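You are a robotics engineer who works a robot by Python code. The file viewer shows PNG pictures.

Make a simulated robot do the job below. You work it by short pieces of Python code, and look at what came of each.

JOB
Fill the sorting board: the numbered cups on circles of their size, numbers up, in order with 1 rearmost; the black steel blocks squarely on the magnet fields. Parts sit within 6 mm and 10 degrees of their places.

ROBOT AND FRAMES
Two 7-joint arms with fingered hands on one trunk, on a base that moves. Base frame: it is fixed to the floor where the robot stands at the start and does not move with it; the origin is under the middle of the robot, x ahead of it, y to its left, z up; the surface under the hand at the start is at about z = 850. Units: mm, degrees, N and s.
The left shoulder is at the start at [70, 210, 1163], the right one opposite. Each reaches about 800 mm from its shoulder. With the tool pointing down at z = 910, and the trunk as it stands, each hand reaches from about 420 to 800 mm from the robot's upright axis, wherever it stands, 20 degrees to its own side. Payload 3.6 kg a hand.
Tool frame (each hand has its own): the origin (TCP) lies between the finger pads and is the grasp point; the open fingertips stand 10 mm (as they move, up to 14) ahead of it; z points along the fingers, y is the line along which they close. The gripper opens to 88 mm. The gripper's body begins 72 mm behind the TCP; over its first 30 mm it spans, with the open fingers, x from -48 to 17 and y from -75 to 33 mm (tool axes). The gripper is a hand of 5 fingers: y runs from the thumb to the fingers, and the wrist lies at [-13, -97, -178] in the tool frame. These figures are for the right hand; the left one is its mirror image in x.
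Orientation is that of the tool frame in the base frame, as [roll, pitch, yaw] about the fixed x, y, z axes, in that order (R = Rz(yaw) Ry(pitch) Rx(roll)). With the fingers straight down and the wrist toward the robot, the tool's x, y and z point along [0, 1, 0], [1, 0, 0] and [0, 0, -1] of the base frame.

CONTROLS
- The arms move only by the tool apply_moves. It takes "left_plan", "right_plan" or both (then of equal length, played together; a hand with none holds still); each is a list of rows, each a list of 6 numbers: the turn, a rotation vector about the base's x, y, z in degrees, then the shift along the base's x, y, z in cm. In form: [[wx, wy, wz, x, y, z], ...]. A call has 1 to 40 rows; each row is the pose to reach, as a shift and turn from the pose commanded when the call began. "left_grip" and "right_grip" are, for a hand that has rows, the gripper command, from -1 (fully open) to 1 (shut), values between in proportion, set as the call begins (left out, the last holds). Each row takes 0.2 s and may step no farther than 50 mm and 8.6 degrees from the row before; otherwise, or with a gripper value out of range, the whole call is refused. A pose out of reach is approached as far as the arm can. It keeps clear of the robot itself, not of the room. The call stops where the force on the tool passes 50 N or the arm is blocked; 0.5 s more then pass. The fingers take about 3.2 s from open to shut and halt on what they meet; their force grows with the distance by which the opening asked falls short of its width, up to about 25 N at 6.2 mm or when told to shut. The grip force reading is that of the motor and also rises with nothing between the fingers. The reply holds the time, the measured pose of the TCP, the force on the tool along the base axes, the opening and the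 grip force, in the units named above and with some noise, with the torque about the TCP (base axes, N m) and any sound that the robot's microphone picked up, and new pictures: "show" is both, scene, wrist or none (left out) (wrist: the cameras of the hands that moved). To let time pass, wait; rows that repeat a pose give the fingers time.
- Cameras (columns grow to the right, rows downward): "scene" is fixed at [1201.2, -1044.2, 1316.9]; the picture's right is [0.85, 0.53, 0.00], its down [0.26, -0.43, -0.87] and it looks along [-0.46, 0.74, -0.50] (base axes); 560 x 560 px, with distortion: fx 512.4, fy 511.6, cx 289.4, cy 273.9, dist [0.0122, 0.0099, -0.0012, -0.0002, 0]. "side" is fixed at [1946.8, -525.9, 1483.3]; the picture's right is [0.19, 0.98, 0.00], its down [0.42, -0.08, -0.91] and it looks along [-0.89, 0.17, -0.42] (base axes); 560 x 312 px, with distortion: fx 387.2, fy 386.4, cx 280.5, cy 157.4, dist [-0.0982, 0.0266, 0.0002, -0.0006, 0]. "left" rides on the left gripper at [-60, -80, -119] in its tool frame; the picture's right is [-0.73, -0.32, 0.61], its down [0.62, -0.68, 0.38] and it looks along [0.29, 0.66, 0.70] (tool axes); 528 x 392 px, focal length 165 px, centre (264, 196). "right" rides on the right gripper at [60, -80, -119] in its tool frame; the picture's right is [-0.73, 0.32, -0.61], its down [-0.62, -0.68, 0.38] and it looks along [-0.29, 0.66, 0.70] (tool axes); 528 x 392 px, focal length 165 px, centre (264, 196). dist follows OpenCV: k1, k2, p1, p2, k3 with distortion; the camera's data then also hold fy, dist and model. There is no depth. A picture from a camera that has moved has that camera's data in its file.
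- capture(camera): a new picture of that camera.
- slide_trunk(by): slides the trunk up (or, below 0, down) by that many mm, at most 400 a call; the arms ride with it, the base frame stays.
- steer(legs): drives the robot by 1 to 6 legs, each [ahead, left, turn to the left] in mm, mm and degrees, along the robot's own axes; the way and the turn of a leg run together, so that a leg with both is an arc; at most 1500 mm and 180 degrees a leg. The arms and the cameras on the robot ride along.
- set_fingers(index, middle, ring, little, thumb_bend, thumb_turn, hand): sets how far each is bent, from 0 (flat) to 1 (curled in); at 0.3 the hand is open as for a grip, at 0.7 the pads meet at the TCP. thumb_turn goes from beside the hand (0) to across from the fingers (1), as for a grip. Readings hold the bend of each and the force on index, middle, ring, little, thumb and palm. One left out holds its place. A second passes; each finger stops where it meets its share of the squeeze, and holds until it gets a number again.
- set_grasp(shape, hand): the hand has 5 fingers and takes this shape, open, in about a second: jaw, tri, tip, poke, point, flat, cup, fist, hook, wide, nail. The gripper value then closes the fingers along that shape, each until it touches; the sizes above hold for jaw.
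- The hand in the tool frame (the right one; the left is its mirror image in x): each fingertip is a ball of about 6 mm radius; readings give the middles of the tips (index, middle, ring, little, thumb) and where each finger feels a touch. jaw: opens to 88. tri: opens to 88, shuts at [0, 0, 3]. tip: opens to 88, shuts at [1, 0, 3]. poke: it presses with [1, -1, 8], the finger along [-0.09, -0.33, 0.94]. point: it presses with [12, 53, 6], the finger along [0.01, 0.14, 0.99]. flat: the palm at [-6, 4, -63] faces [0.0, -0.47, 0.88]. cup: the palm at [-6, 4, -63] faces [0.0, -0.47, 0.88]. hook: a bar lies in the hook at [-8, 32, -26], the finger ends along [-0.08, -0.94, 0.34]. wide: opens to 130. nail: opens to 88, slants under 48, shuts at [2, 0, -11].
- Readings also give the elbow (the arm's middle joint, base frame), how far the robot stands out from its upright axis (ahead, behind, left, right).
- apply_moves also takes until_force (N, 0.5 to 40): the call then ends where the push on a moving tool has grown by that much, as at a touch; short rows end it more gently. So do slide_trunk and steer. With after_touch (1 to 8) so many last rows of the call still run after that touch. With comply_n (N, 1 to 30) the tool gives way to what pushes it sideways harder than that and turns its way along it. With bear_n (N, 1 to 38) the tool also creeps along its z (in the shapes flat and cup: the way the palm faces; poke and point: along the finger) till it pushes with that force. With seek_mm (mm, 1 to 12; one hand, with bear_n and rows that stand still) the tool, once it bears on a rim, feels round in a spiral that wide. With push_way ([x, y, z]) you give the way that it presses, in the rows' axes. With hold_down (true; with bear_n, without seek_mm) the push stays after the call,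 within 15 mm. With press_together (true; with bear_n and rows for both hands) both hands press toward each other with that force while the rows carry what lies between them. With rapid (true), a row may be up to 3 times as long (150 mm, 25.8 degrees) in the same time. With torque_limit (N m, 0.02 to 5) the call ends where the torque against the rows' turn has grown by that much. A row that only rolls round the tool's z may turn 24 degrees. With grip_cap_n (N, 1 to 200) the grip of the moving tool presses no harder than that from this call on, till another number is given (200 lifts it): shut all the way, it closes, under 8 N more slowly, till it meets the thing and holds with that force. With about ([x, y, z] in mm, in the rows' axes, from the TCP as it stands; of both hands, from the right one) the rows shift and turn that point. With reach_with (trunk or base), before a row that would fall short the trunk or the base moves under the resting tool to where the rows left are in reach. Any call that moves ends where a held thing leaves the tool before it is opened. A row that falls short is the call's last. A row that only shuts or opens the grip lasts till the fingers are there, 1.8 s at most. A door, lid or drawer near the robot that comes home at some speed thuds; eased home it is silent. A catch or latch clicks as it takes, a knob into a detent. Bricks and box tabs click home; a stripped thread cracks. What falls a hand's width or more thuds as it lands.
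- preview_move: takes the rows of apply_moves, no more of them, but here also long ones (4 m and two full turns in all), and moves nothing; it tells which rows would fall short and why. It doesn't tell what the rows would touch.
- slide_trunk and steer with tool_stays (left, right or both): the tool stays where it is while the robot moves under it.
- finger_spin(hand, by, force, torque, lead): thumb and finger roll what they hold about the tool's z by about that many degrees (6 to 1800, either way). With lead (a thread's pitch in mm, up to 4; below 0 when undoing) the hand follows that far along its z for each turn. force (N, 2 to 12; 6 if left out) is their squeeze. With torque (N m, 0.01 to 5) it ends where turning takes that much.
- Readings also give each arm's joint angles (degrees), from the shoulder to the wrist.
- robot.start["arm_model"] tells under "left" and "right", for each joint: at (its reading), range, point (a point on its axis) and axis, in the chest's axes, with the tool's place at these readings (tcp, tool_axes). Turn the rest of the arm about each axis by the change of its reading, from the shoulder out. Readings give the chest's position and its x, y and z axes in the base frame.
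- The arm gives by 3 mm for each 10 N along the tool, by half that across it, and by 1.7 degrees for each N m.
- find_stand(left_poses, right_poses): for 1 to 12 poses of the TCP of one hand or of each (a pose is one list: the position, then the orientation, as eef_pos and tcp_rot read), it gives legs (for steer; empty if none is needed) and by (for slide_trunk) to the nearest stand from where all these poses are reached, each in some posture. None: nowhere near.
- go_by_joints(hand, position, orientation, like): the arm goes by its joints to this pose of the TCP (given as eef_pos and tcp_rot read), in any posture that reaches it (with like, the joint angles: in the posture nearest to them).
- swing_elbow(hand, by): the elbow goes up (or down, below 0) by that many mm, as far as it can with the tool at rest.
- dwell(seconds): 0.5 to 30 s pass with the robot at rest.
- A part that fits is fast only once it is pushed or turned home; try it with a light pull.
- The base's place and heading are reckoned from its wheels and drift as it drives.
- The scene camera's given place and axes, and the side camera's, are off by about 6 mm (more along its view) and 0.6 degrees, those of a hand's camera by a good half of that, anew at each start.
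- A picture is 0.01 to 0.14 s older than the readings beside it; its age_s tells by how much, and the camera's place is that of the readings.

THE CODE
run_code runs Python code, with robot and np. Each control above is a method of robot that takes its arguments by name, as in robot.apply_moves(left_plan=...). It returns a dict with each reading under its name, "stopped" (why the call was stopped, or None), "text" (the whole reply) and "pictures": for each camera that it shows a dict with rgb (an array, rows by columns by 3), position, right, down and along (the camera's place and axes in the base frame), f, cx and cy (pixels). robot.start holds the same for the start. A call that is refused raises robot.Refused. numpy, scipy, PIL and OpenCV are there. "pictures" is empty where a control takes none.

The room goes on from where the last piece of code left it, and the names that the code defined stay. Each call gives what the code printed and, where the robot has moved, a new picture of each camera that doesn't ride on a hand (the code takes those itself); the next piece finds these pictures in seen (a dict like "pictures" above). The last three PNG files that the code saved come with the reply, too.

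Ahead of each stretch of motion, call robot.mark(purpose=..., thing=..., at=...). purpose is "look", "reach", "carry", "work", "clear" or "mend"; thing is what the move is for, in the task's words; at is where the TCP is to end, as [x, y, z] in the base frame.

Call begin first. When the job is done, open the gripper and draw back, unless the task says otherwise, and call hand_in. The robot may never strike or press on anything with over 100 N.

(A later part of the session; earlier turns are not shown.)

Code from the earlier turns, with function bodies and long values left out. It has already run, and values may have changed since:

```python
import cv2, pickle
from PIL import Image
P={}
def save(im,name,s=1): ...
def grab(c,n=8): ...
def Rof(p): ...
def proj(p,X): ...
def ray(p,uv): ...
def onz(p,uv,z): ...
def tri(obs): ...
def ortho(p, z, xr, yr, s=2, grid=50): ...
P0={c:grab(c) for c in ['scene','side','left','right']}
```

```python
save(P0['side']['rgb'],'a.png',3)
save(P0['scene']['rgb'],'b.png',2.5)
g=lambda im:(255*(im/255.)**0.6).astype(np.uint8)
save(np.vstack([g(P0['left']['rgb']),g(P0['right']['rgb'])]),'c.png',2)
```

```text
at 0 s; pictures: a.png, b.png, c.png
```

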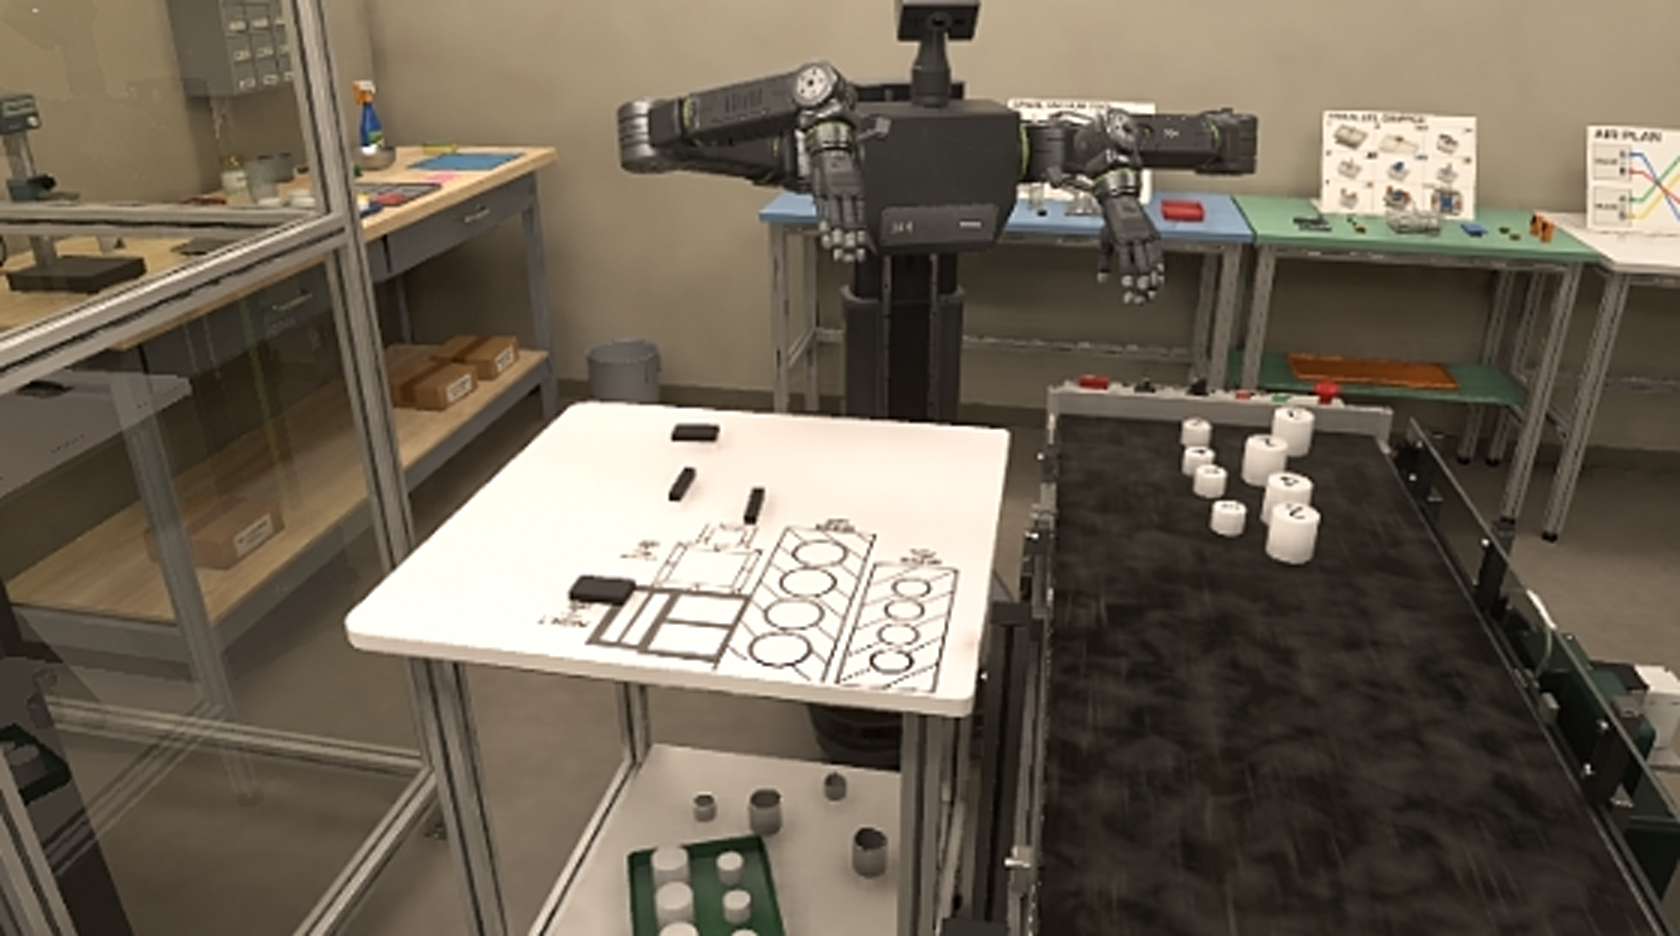

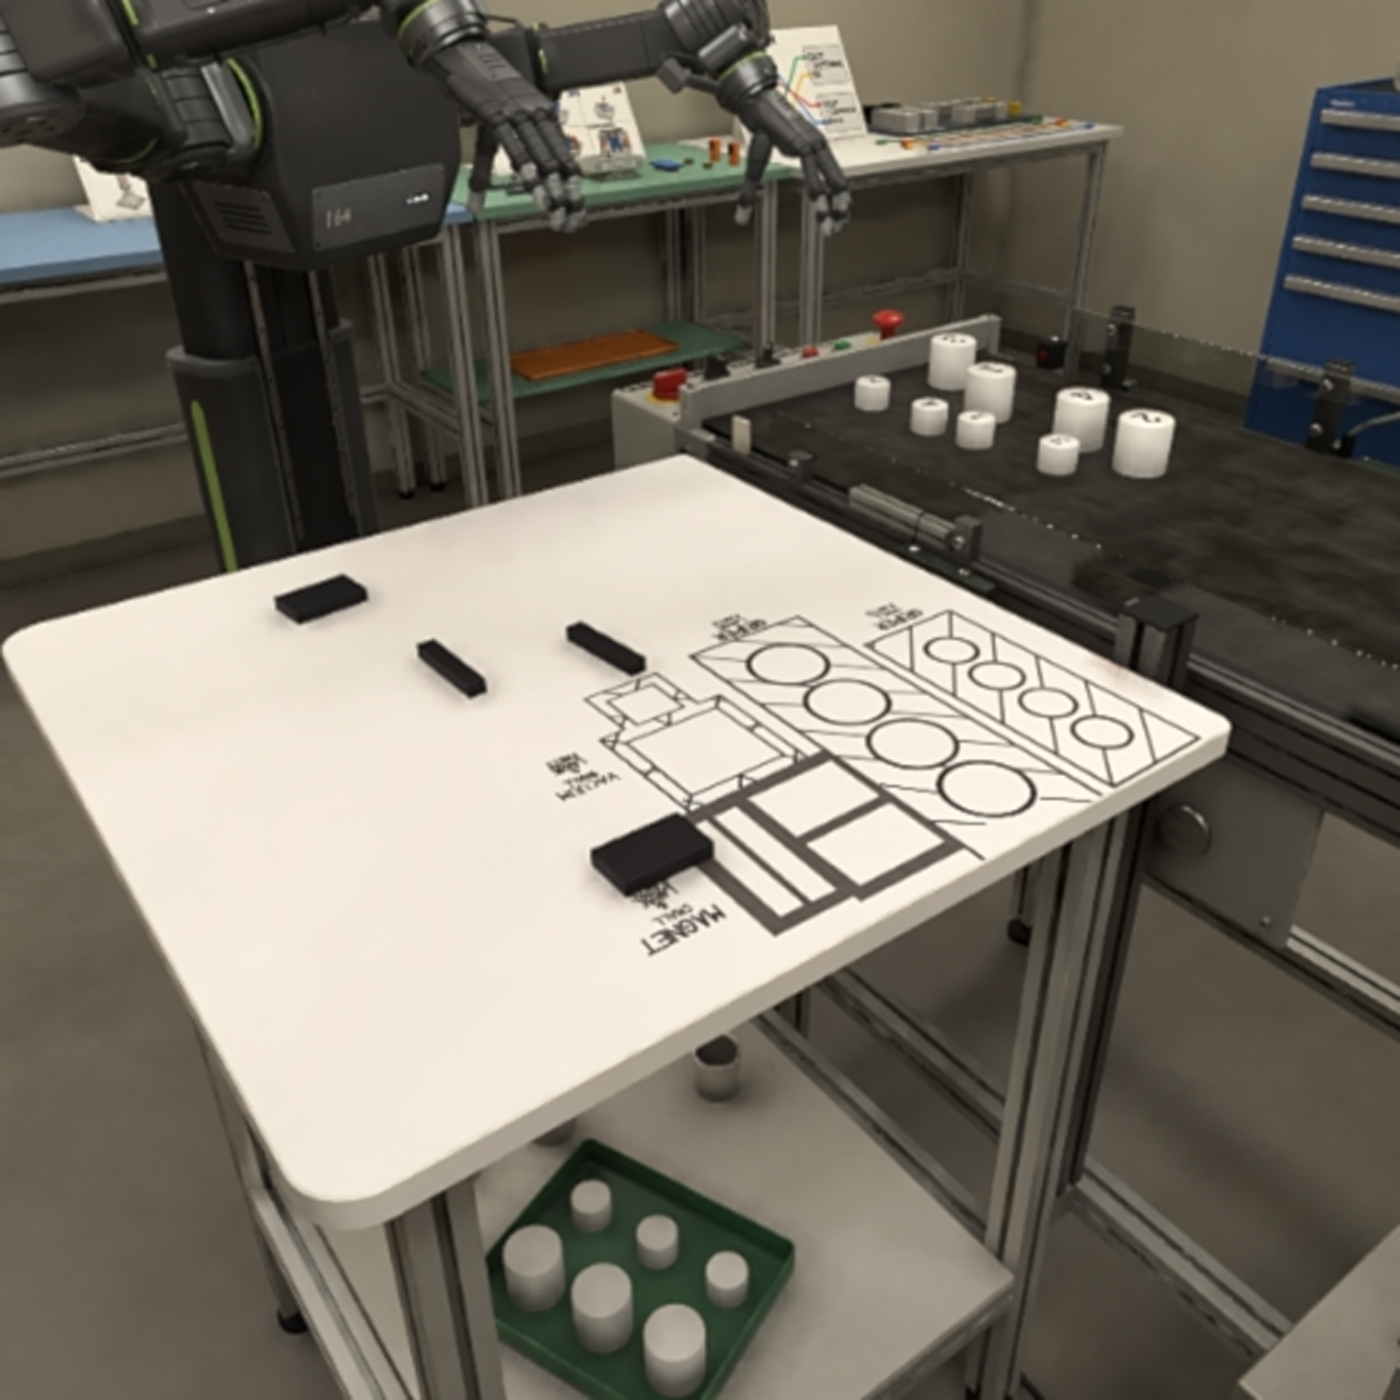

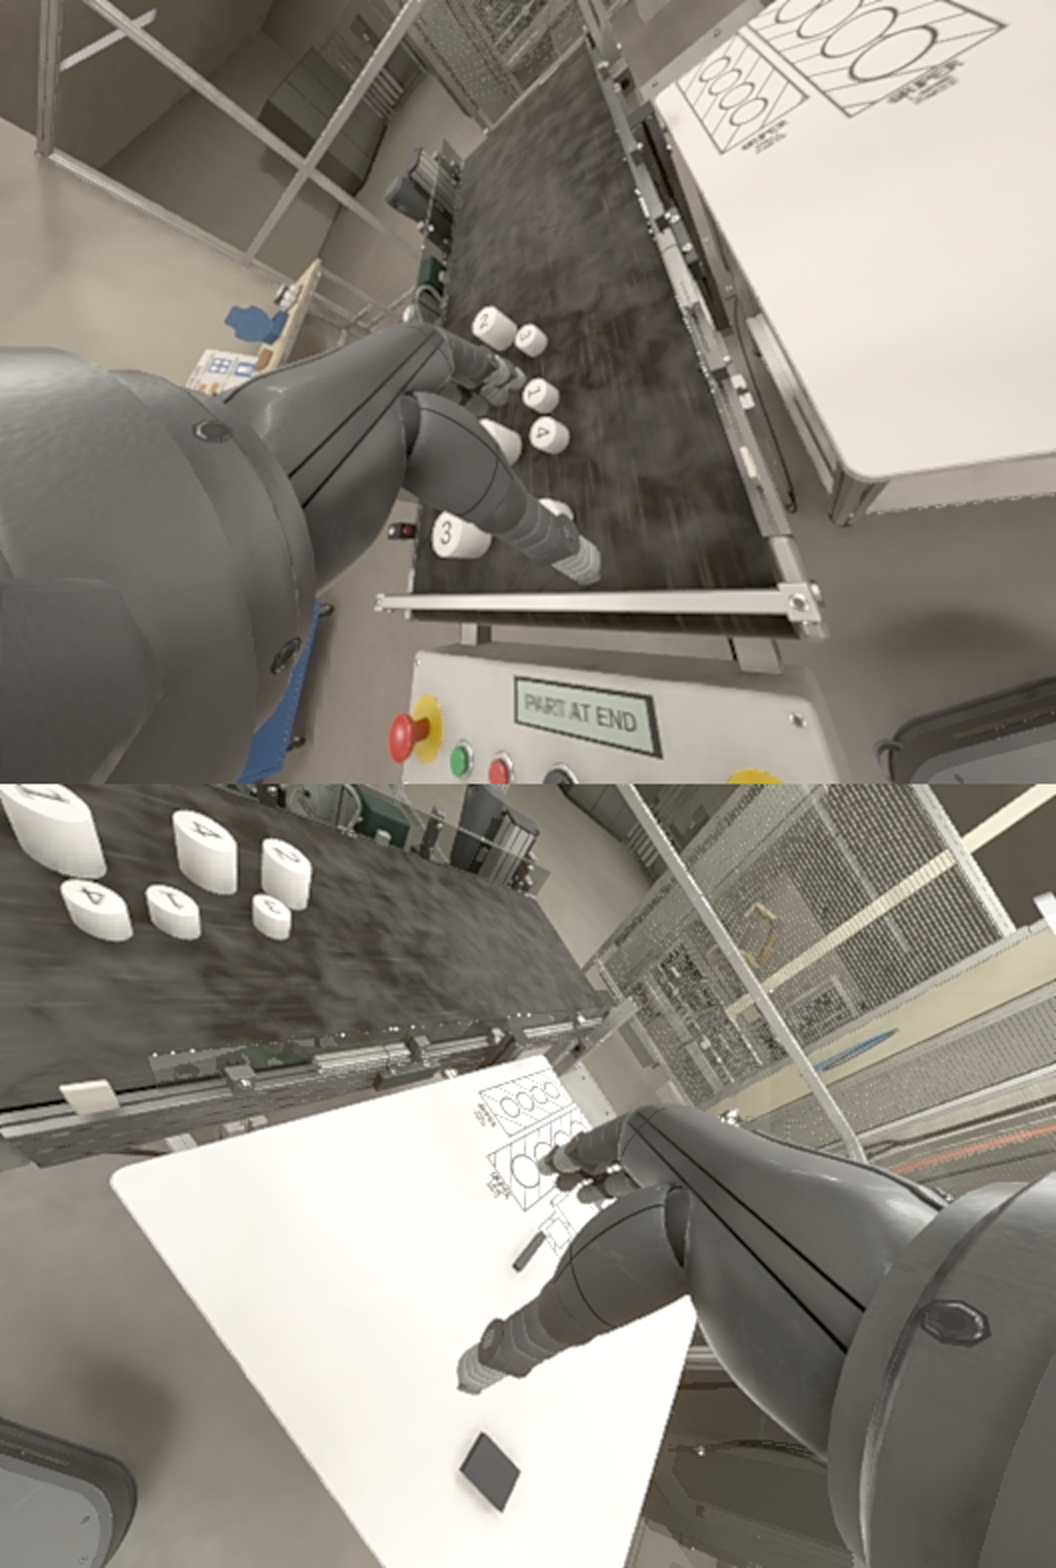

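```python
from scipy.optimize import least_squares
from scipy.spatial.transform import Rotation as Rot
np.set_printoptions(suppress=True,precision=2,linewidth=160)
def o2p(c,uv,yl,s=1.5,xt=1100,z=850): return proj(P0[c],[xt-uv[1]/s,yl-uv[0]/s,z])
obs=[]
def add(c,d,f):
    for k,v in d.items(): obs.append((c,k,np.array(f(v),float)))
add('scene',dict(S1=(339,108),S2=(311,175),S3=(284,242),S4=(255,309),L1=(497,170),L2=(461,264),L3=(422,358),L4=(383,452),Ca=(163,352),Cb=(297,399),Cc=(273,501),Cd=(427,555),Ce=(788,237)),lambda v:o2p('scene',v,-50))
add('side',dict(S1=(387,83),S2=(362,149),S3=(337,214),S4=(311,278),L1=(540,143),L2=(506,236),L3=(470,326),L4=(435,416),Ca=(226,318),Cc=(331,466),Cd=(478,519),Ce=(821,209)),lambda v:o2p('side',v,-50))
add('right',dict(S1=(369,76),S2=(342,144),S3=(315,213),S4=(288,281),L4=(413,425),Ca=(200,322),Cb=(330,371),Cc=(307,473),Cd=(456,529)),lambda v:o2p('right',v,-50))
add('left',dict(S1=(1121,82),S2=(1093,150),S3=(1066,217),S4=(1038,283),L3=(1199,333),L4=(1162,426),Ca=(951,324),Cb=(1080,372),Cc=(1057,471),Cd=(1203,529),b2=(341,142),s3=(424,320),s1=(382,480),s4=(360,575),b3=(58,624)),lambda v:o2p('left',v,450))
add('right',dict(b2=(579,154),b4=(517,288),s3=(689,324),s1=(648,486),s4=(629,581),b1=(456,489)),lambda v:o2p('right',v,650))
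add('scene',dict(b3=(953,341),b1=(991,369),b4=(1083,396),b2=(1146,417),s2=(872,381),s4=(930,403),s1=(976,416),s3=(1058,440)),lambda v:(np.array(v)+.5)/2.5-.5)
add('side',dict(b3=(1324,112),b1=(1286,149),b4=(1318,201),b2=(1326,241),s2=(1195,124),s4=(1198,162),s1=(1214,187),s3=(1238,236)),lambda v:(np.array(v)+.5)/4-.5+[100,110])
def adj(p,d):
    q=dict(p); R=Rof(p)@Rot.from_rotvec(np.radians(d[3:6])).as_matrix().T
    q['position']=p['position']+d[:3]; q['right'],q['down'],q['along']=R
    q['cx']=p['cx']-.5; q['cy']=p['cy']-.5
    return q
names=sorted(set(k for _,k,_ in obs)); cams=['scene','side','left','right']
X0={k:tri([(P0[c],uv) for c,kk,uv in obs if kk==k])[0] for k in names}
def unpack(x):
    C={c:adj(P0[c],x[6*i:6*i+6]) for i,c in enumerate(cams)}
    zt,zs,zb=x[24:27]
    X={k:np.r_[x[27+2*i:29+2*i],zs if k[0]=='s' else zb if k[0]=='b' else zt] for i,k in enumerate(names)}
    return C,X
def res(x):
    C,X=unpack(x); r=[(proj(C[c],X[k])-uv)/0.3 for c,k,uv in obs]
    for i,c in enumerate(cams):
        f=1 if i<2 else .55
        r.append(x[6*i:6*i+3]/(5*f)); r.append(x[6*i+3:6*i+6]/(.45*f))
    return np.concatenate(r)
x0=np.r_[np.zeros(24),855,885,910,np.concatenate([X0[k][:2] for k in names])]
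s=least_squares(res,x0); C0,XB=unpack(s.x)
sd=np.sqrt(np.diag(np.linalg.inv(s.jac.T@s.jac)))
print(s.cost*2,len(s.fun)-len(x0)); print(s.x[:24].reshape(4,6)); print(s.x[24:27],sd[24:31])
for k in names: print(k,XB[k],[(c,np.round(proj(C0[c],XB[k])-uv,1)) for c,kk,uv in obs if kk==k])
```

```text
40.74449252349478 97
[[ 4.24 -1.86  1.21 -0.65 -0.02  0.02]
 [-2.17  1.71  1.11  0.05  0.26 -0.44]
 [-3.22 -0.81  2.21 -0.01  0.15 -0.03]
 [ 2.59  0.86 -2.91 -0.    0.38 -0.12]]
[850.31 879.16 902.44] [2.27 2.33 2.32 1.98 2.07 1.97 2.08]
Ca [ 878.05 -185.26  850.31] [('scene', array([0. , 0.2])), ('side', array([ 0.3, -0.2])), ('right', array([-0.1, -0. ])), ('left', array([ 0.1, -0.1]))]
Cb [ 846.32 -270.86  850.31] [('scene', array([-0.1,  0.1])), ('right', array([ 0. , -0.1])), ('left', array([-0.1,  0.1]))]
Cc [ 780.11 -255.63  850.31] [('scene', array([-0. ,  0.2])), ('side', array([0.2, 0.2])), ('right', array([ 0.1, -0.1])), ('left', array([0.2, 0.2]))]
Cd [ 742.8  -353.84  850.31] [('scene', array([-0.2, -0.1])), ('side', array([0.2, 0.1])), ('right', array([ 0.1, -0. ])), ('left', array([-0.1, -0.1]))]
Ce [ 949.75 -587.24  850.31] [('scene', array([ 0. , -0.1])), ('side', array([-0.2,  0. ]))]
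L1 [ 995.12 -398.59  850.31] [('scene', array([ 0., -0.])), ('side', array([-0.1, -0.1]))]
L2 [ 933.54 -375.34  850.31] [('scene', array([ 0. , -0.1])), ('side', array([-0.1,  0.1]))]
L3 [ 872.27 -350.32  850.31] [('scene', array([ 0. , -0.1])), ('side', array([-0., -0.])), ('left', array([ 0., -0.]))]
L4 [ 810.94 -325.88  850.31] [('scene', array([-0.1,  0.1])), ('side', array([ 0. , -0.1])), ('right', array([0.1, 0. ])), ('left', array([-0.1, -0. ]))]
S1 [1036.44 -296.81  850.31] [('scene', array([ 0.1, -0. ])), ('side', array([-0.2, -0. ])), ('right', array([-0.2,  0.1])), ('left', array([0.1, 0.2]))]
S2 [ 992.64 -279.03  850.31] [('scene', array([0., 0.])), ('side', array([0. , 0.1])), ('right', array([-0.1,  0.1])), ('left', array([0.1, 0. ]))]
S3 [ 948.83 -261.51  850.31] [('scene', array([ 0. , -0.1])), ('side', array([0.1, 0. ])), ('right', array([-0. ,  0.1])), ('left', array([ 0. , -0.1]))]
S4 [ 905.26 -243.2   850.31] [('scene', array([ 0., -0.])), ('side', array([ 0.2, -0.1])), ('right', array([-0. , -0.1])), ('left', array([ 0.1, -0.1]))]
b1 [726.43 270.01 902.44] [('right', array([0. , 0.1])), ('scene', array([-0.2,  0.2])), ('side', array([ 0.5, -0.1]))]
b2 [915.46 197.58 902.44] [('left', array([-0.3,  0.2])), ('right', array([-0. ,  0.1])), ('scene', array([-0. ,  0.3])), ('side', array([-0.2,  0.3]))]
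b3 [646.36 356.18 902.44] [('left', array([-0. , -0.1])), ('scene', array([ 0.1, -0.4])), ('side', array([-0.2, -0.1]))]
b4 [840.7  234.26 902.44] [('right', array([ 0.1, -0.1])), ('scene', array([-0. , -0.3])), ('side', array([-0.1,  0.1]))]
s1 [747.77 183.29 879.16] [('left', array([-0.1,  0.2])), ('right', array([0.1, 0. ])), ('scene', array([0. , 0.1])), ('side', array([-0.1, -0. ]))]
s2 [601.67 237.58 879.16] [('scene', array([ 0. , -0.2])), ('side', array([-0.1,  0.2]))]
s3 [844.91 156.98 879.16] [('left', array([-0. , -0.1])), ('right', array([-0.1,  0.1])), ('scene', array([0.2, 0.1])), ('side', array([-0. , -0.4]))]
s4 [690.42 195.95 879.16] [('left', array([ 0.1, -0.1])), ('right', array([-0. , -0.2])), ('scene', array([0. , 0.3])), ('side', array([-0.1, -0.1]))]
at 0 s; pictures: none, as the robot has not moved
```

```python
TH=np.degrees(np.arctan2(*( (XB['S1']-XB['S4']+XB['L1']-XB['L4'])[[1,0]] ))); print(TH)
def Rz(a): return Rot.from_euler('z',a,degrees=True).as_matrix()
RS=Rz(TH)
def toS(X): return np.asarray(X,float)@RS
def frS(X): return np.asarray(X,float)@RS.T
def camS(p):
    q=dict(p)
    for k in ['position','right','down','along']: q[k]=toS(p[k])
    return q
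for k in names: print(k,toS(XB[k]))
CS={c:camS(C0[c]) for c in cams}
save(ortho(CS['scene'],850.3,(780,1140),(-300,200),3),'a.png')
save(np.hstack([ortho(CS['left'],850,(300,1200),(100,800),1),ortho(CS['right'],850,(300,1200),(-600,300),1)]),'b.png')
save(P0['scene']['rgb'][110:210,240:490],'c.png',6)
```

```text
-21.828713052352285
Ca [883.98 154.51 850.31]
Cb [886.35  63.25 850.31]
Cc [819.23  52.77 850.31]
Cd [821.11 -52.27 850.31]
Ce [1100.01 -191.99  850.31]
L1 [1071.98    0.01  850.31]
L2 [1006.16   -1.31  850.31]
L3 [939.99  -0.87 850.31]
L4 [873.96  -0.98 850.31]
S1 [1072.48  109.86  850.31]
S2 [1025.22  110.07  850.31]
S3 [978.03 110.04 850.31]
S4 [930.78 110.84 850.31]
b1 [573.95 520.76 902.44]
b2 [776.35 523.82 902.44]
b3 [467.58 570.98 902.44]
b4 [693.31 530.06 902.44]
s1 [626.01 448.19 879.16]
s2 [470.19 444.26 879.16]
s3 [725.96 459.89 879.16]
s4 [568.05 438.62 879.16]
at 0 s; pictures: a.png, b.png, c.png
```

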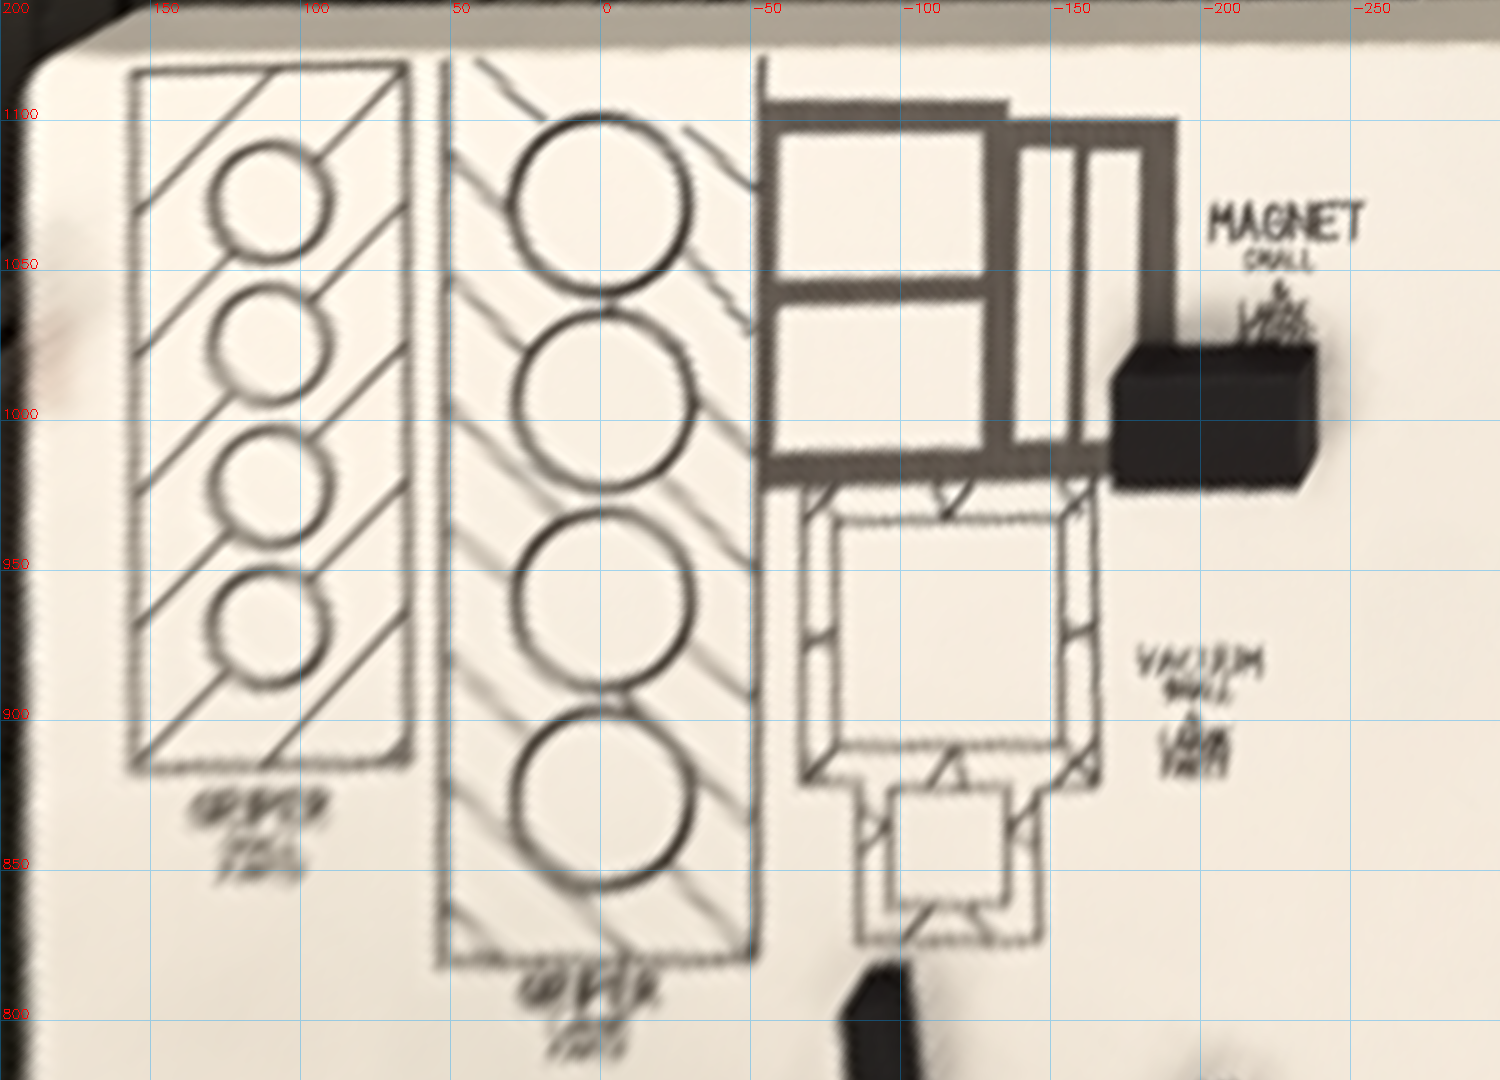

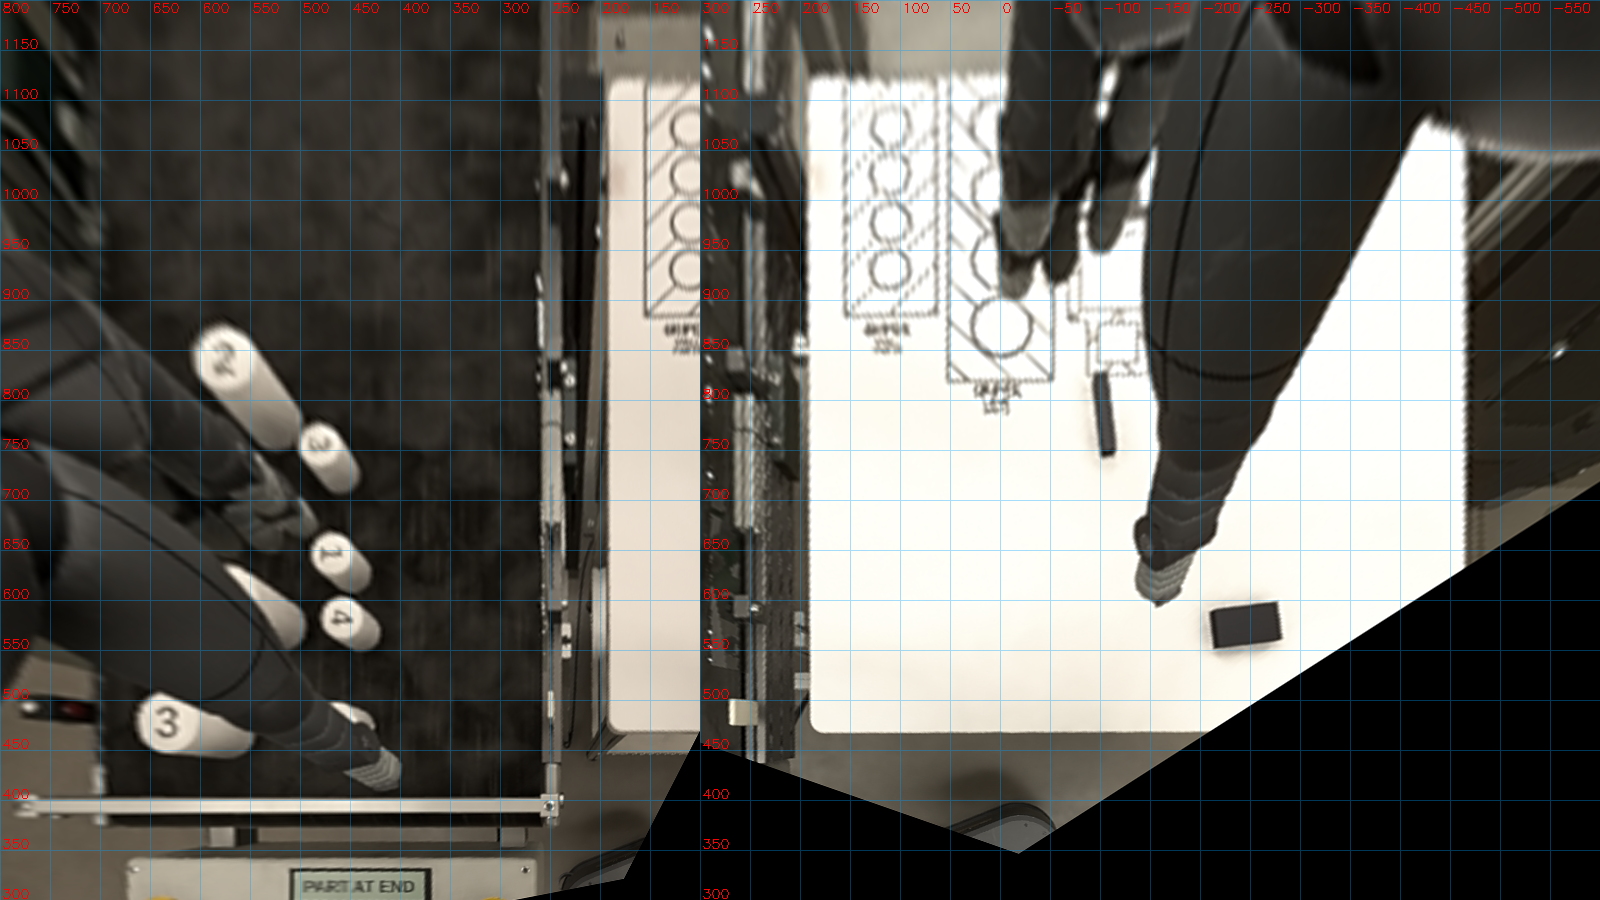

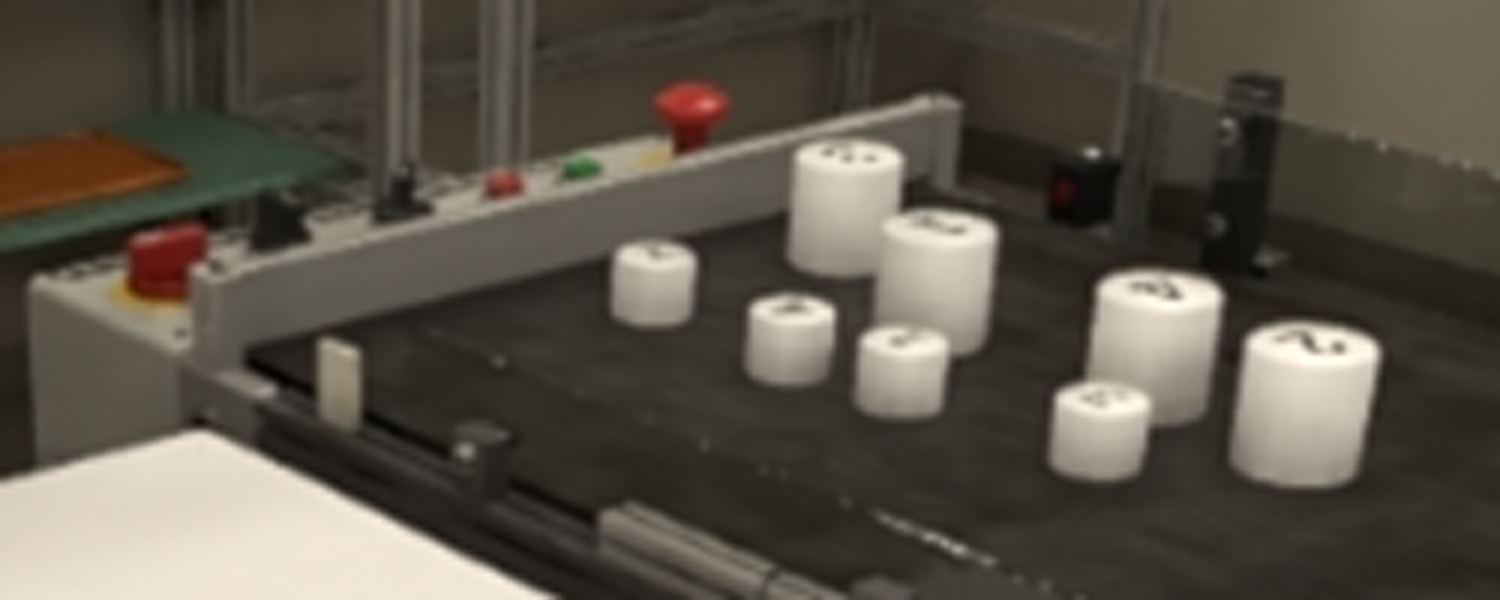

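```python
from scipy.ndimage import map_coordinates, gaussian_filter1d
from scipy.spatial import ConvexHull
def gray(p):
    if '_g' not in p: p['_g']=p['rgb'].astype(float).mean(2)
    return p['_g']
def cylpts(x,y,z0,z1,r,n=48):
    a=np.arange(n)*2*np.pi/n; c=np.c_[x+r*np.cos(a),y+r*np.sin(a)]
    return np.r_[np.c_[c,np.full(n,z0)],np.c_[c,np.full(n,z1)]]
def boxpts(x,y,a,L,W,z0,H):
    q=np.array([[i*L/2,j*W/2,k*H] for i in(-1,1) for j in(-1,1) for k in(0,1)])
    return q@Rz(a).T+[x,y,z0]
def hull(p,X):
    uv=proj(p,X); return uv[ConvexHull(uv).vertices]
def hdist(H,E):
    d=np.roll(H,-1,0)-H; n=np.c_[d[:,1],-d[:,0]]; n/=np.linalg.norm(n,axis=1,keepdims=True)+1e-12
    return ((E[:,None,:]-H[None])*n[None]).sum(2).max(1)
def edges(p,X,sign,rng=3,minc=40,step=1.0,mask=None):
    # sign +1: inside brighter
    H=hull(p,X); d=np.roll(H,-1,0)-H; l=np.linalg.norm(d,axis=1); cs=np.r_[0,np.cumsum(l)]
    g=gray(p); out=[]; t=np.arange(-rng-1.5,rng+1.51,.25)
    for s_ in np.arange(0,cs[-1],step):
        i=np.searchsorted(cs,s_,'right')-1; q=H[i]+d[i]*(s_-cs[i])/l[i]; n=np.array([d[i,1],-d[i,0]])/l[i]
        if not(3<q[0]<g.shape[1]-4 and 3<q[1]<g.shape[0]-4): continue
        pts=q+t[:,None]*n; v=map_coordinates(g,[pts[:,1],pts[:,0]],order=1,mode='nearest')
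        dv=-sign*gaussian_filter1d(v,2,order=1); k=6+np.argmax(dv[6:-6])
        if k in(6,len(t)-7) or sign*(v[k-6]-v[k+6])<minc: continue
        o=.5*(dv[k-1]-dv[k+1])/(dv[k-1]-2*dv[k]+dv[k+1]-1e-9)
        e=q+n*(t[k]+o*.25)
        if mask is not None and mask[int(np.clip(round(e[1]),0,g.shape[0]-1)),int(np.clip(round(e[0]),0,g.shape[1]-1))]: continue
        out.append(e)
    return np.array(out).reshape(-1,2)
def silfit(ps,fn,x0,sign,rngs=(3,2,1.2),minc=40,masks=None,prior=None):
    x=np.array(x0,float)
    for rg in rngs:
        E=[edges(p,fn(x),sign,rg,minc,mask=None if masks is None else masks[i]) for i,p in enumerate(ps)]
        def f(x):
            r=[hdist(hull(p,fn(x)),e) for p,e in zip(ps,E) if len(e)]
            if prior is not None: r.append((x-np.array(x0))/np.array(prior)*.3)
            return np.concatenate(r)
        s=least_squares(f,x,loss='cauchy',f_scale=.3,diff_step=None,x_scale=1); x=s.x
    return x,np.median(abs(s.fun)),[len(e) for e in E]
def overlay(p,shapes,box=None,s=3):
    im=cv2.resize(p['rgb'],None,fx=s,fy=s,interpolation=cv2.INTER_CUBIC)
    for X in shapes:
        if ((X-p['position'])@p['along']).min()<5: continue
        H=(hull(p,X)+.5)*s-.5
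        cv2.polylines(im,[np.round(H*16).astype(np.int32)],True,(255,0,0),1,cv2.LINE_AA,4)
    if box: im=im[int(box[1]*s):int(box[3]*s),int(box[0]*s):int(box[2]*s)]
    return im
vis=dict(b1=['scene','side','right'],b2=cams,b3=['scene','side','left'],b4=['scene','side','right'],s1=cams,s2=['scene','side'],s3=cams,s4=cams)
CUP={}
for k,cs in vis.items():
    c=toS(XB[k]); r=25 if k[0]=='b' else 18
    x,e,n=silfit([CS[q] for q in cs],lambda x:cylpts(*x),[c[0],c[1],848,c[2],r],1); print(k,x,e,n); CUP[k]=x
BLK={}
for k,x0,cs in [('A',[573,-243,96,63,38,12],['scene','side','right']),('B',[1006,-208,90,63,38,12],['scene','side']),('C',[782,-102,5,76,13,12],['scene','side','right']),('D',[742,-205,-2,76,13,12],['scene','side'])]:
    x,e,n=silfit([CS[q] for q in cs],lambda x:boxpts(*x[:5],850.3,x[5]),x0,-1,rngs=(4,3,2,1.2)); print(k,x,e,n); BLK[k]=x
sh=[cylpts(*x) for x in CUP.values()]+[boxpts(*x[:5],850.3,x[5]) for x in BLK.values()]
save(overlay(CS['scene'],sh,(90,110,500,380),4),'a.png')
def pose(pS,yawS=0,tilt=0):
    R=RS@Rz(yawS)@Rot.from_euler('y',-tilt,degrees=True).as_matrix()@np.array([[0,1,0],[1,0,0],[0,0,-1.]]).T
    return list(frS(pS))+list(Rot.from_matrix(R).as_euler('xyz',degrees=True))
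for t in (0,30):
  for h in('left','right'):
    for pt in ([1072,110,875],[1072,0,890],[1070,-93,858],[776,524,890]):
        r=robot.find_stand(**{h+'_poses':[pose(pt,0,t)]}); print(t,h,pt,r['text'] if r else r)
```

```text
b1 [573.75 521.94 850.56 901.54  25.9 ] 0.12407657063919014 [64, 43, 107]
b2 [776.59 524.96 850.66 901.59  25.95] 0.14546863276310426 [89, 56, 59, 84]
b3 [467.65 571.49 851.19 901.85  25.52] 0.16993430622289746 [59, 43, 60]
b4 [692.73 531.06 850.5  901.64  25.96] 0.10734549493653667 [74, 41, 122]
s1 [626.03 448.47 850.8  878.33  18.91] 0.10383686357485723 [53, 34, 52, 88]
s2 [469.18 445.61 850.72 878.04  18.75] 0.09168169315153936 [49, 27]
s3 [726.46 460.56 850.51 878.24  18.84] 0.09604985333145219 [56, 40, 48, 68]
s4 [566.96 438.95 851.09 878.64  18.82] 0.13950762967016495 [52, 24, 58, 105]
A [ 573.74 -241.14   97.12   61.56   37.36   10.07] 0.1259220542064602 [87, 42, 105]
B [1007.25 -208.7    90.64   61.01   36.97   10.96] 0.09394842484157273 [121, 56]
C [ 781.49 -101.4     6.75   76.23   12.74   11.88] 0.11834366387571293 [82, 33, 56]
D [ 738.81 -205.99    2.57   76.3    13.81   10.93] 0.05563089967089141 [78, 33]
0 left [1072, 110, 875] legs: None
by: None
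0 left [1072, 0, 890] legs: [[150.0, -225.0, 0.0], [0.0, 0.0, -60.0]]
by: -100.0
0 left [1070, -93, 858] legs: [[150.0, -225.0, 0.0], [0.0, 0.0, -90.0]]
by: -100.0
0 left [776, 524, 890] legs: [[225.0, 75.0, 0.0], [0.0, 0.0, -15.0]]
by: -100.0
0 right [1072, 110, 875] legs: [[225.0, 0.0, 0.0], [0.0, 0.0, 30.0]]
by: -100.0
0 right [1072, 0, 890] legs: [[225.0, 0.0, 0.0], [0.0, 0.0, 30.0]]
by: -100.0
0 right [1070, -93, 858] legs: [[150.0, -225.0, 0.0], [0.0, 0.0, 60.0]]
by: -100.0
0 right [776, 524, 890] legs: [[300.0, 150.0, 0.0], [0.0, 0.0, 15.0]]
by: 0.0
30 left [1072, 110, 875] legs: [[225.0, 0.0, 0.0], [0.0, 0.0, -60.0]]
by: -200.0
30 left [1072, 0, 890] legs: [[150.0, -225.0, 0.0], [0.0, 0.0, -60.0]]
by: -100.0
30 left [1070, -93, 858] legs: [[150.0, -225.0, 0.0], [0.0, 0.0, -60.0]]
by: -200.0
30 left [776, 524, 890] legs: [[225.0, 0.0, 0.0]]
by: -100.0
30 right [1072, 110, 875] legs: [[225.0, 0.0, 0.0], [0.0, 0.0, 30.0]]
by: -100.0
30 right [1072, 0, 890] legs: [[225.0, 0.0, 0.0], [0.0, 0.0, 30.0]]
by: -100.0
30 right [1070, -93, 858] legs: [[150.0, -225.0, 0.0], [0.0, 0.0, 30.0]]
by: -200.0
30 right [776, 524, 890] legs: [[300.0, 150.0, 0.0], [0.0, 0.0, 15.0]]
by: 0.0
at 0 s; pictures: scene, side, a.png
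```

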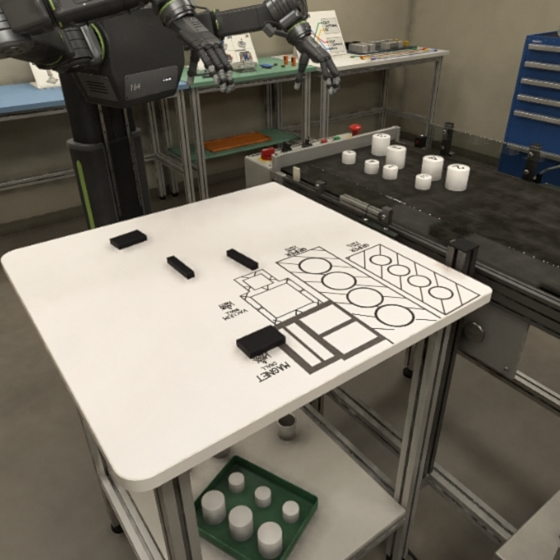

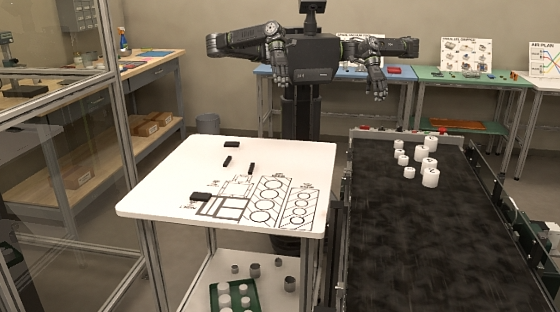

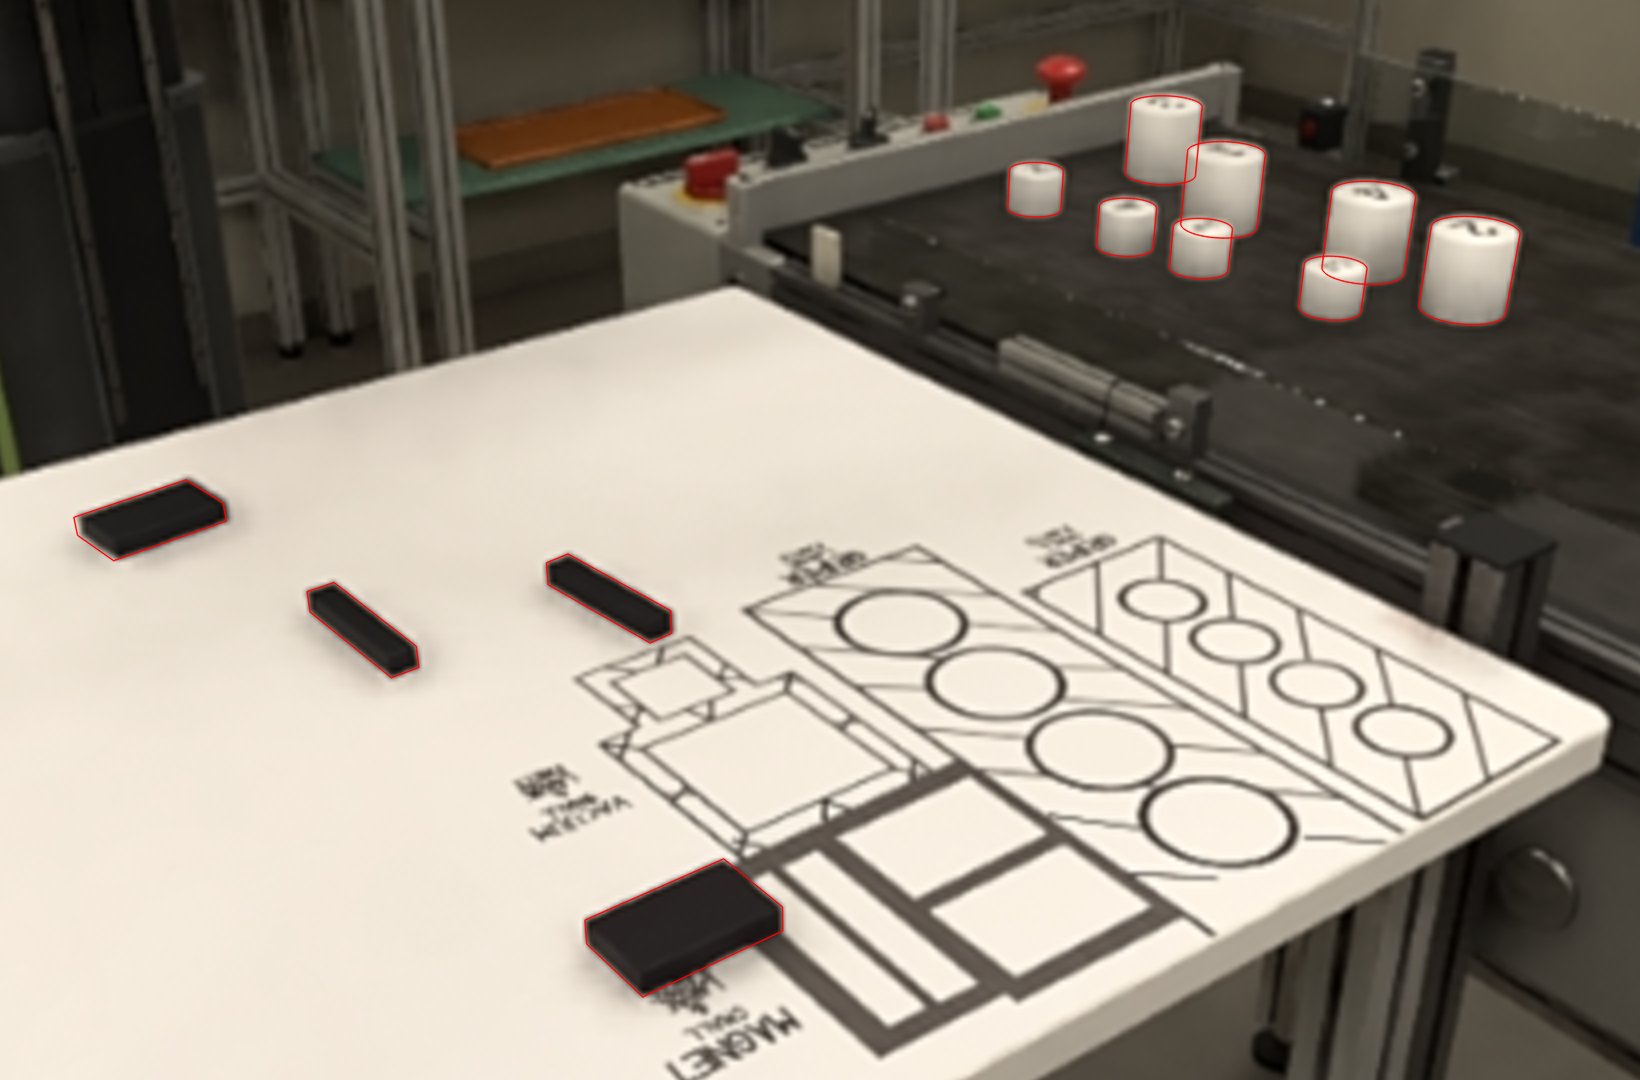

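```python
g=lambda im,e=.6:(255*(im/255.)**e).astype(np.uint8)
def crop(p,box,s,e=.6,grid=10):
    im=cv2.resize(g(p['rgb'],e)[box[1]:box[3],box[0]:box[2]],None,fx=s,fy=s,interpolation=cv2.INTER_CUBIC)
    if grid:
        for x in range((box[0]//grid+1)*grid,box[2],grid):
            c=int((x-box[0]+.5)*s); cv2.line(im,(c,0),(c,8),(255,0,0)); 
            if x%(2*grid)==0: cv2.putText(im,str(x),(c-12,20),0,.4,(255,0,0))
        for y in range((box[1]//grid+1)*grid,box[3],grid):
            c=int((y-box[1]+.5)*s); cv2.line(im,(0,c),(8,c),(255,0,0)); 
            if y%(2*grid)==0: cv2.putText(im,str(y),(10,c+4),0,.4,(255,0,0))
    return im
save(crop(P0['left'],(300,200,528,392),6),'a.png')
save(crop(P0['scene'],(0,0,360,240),4.5),'b.png')
save(crop(P0['side'],(190,0,430,312),4.5),'c.png')
for z in (200,250,300,350):
    print(z,'L',onz(C0['left'],[(440,372),(455,360),(527,339),(440,391)],z)[:,:2].ravel(),'R',onz(C0['right'],[(0,317),(58,339),(68,358),(53,391)],z)[:,:2].ravel())
```

```text
200 L [232.72 166.92 247.48 103.88 244.47 -95.32 195.46 203.75] R [ 241.16   51.23  236.66 -126.54  203.06 -194.01  128.84 -223.95]
250 L [244.84 161.72 258.85 101.88 255.99 -87.19 209.47 196.67] R [ 250.79   40.56  246.5  -128.68  214.51 -192.91  143.86 -221.42]
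300 L [256.95 156.52 270.21  99.89 267.51 -79.07 223.47 189.6 ] R [ 260.42   29.89  256.35 -130.82  225.97 -191.82  158.88 -218.88]
350 L [269.06 151.32 281.57  97.89 279.03 -70.94 237.48 182.53] R [ 270.05   19.21  266.19 -132.96  237.43 -190.72  173.89 -216.35]
at 0 s; pictures: a.png, b.png, c.png
```

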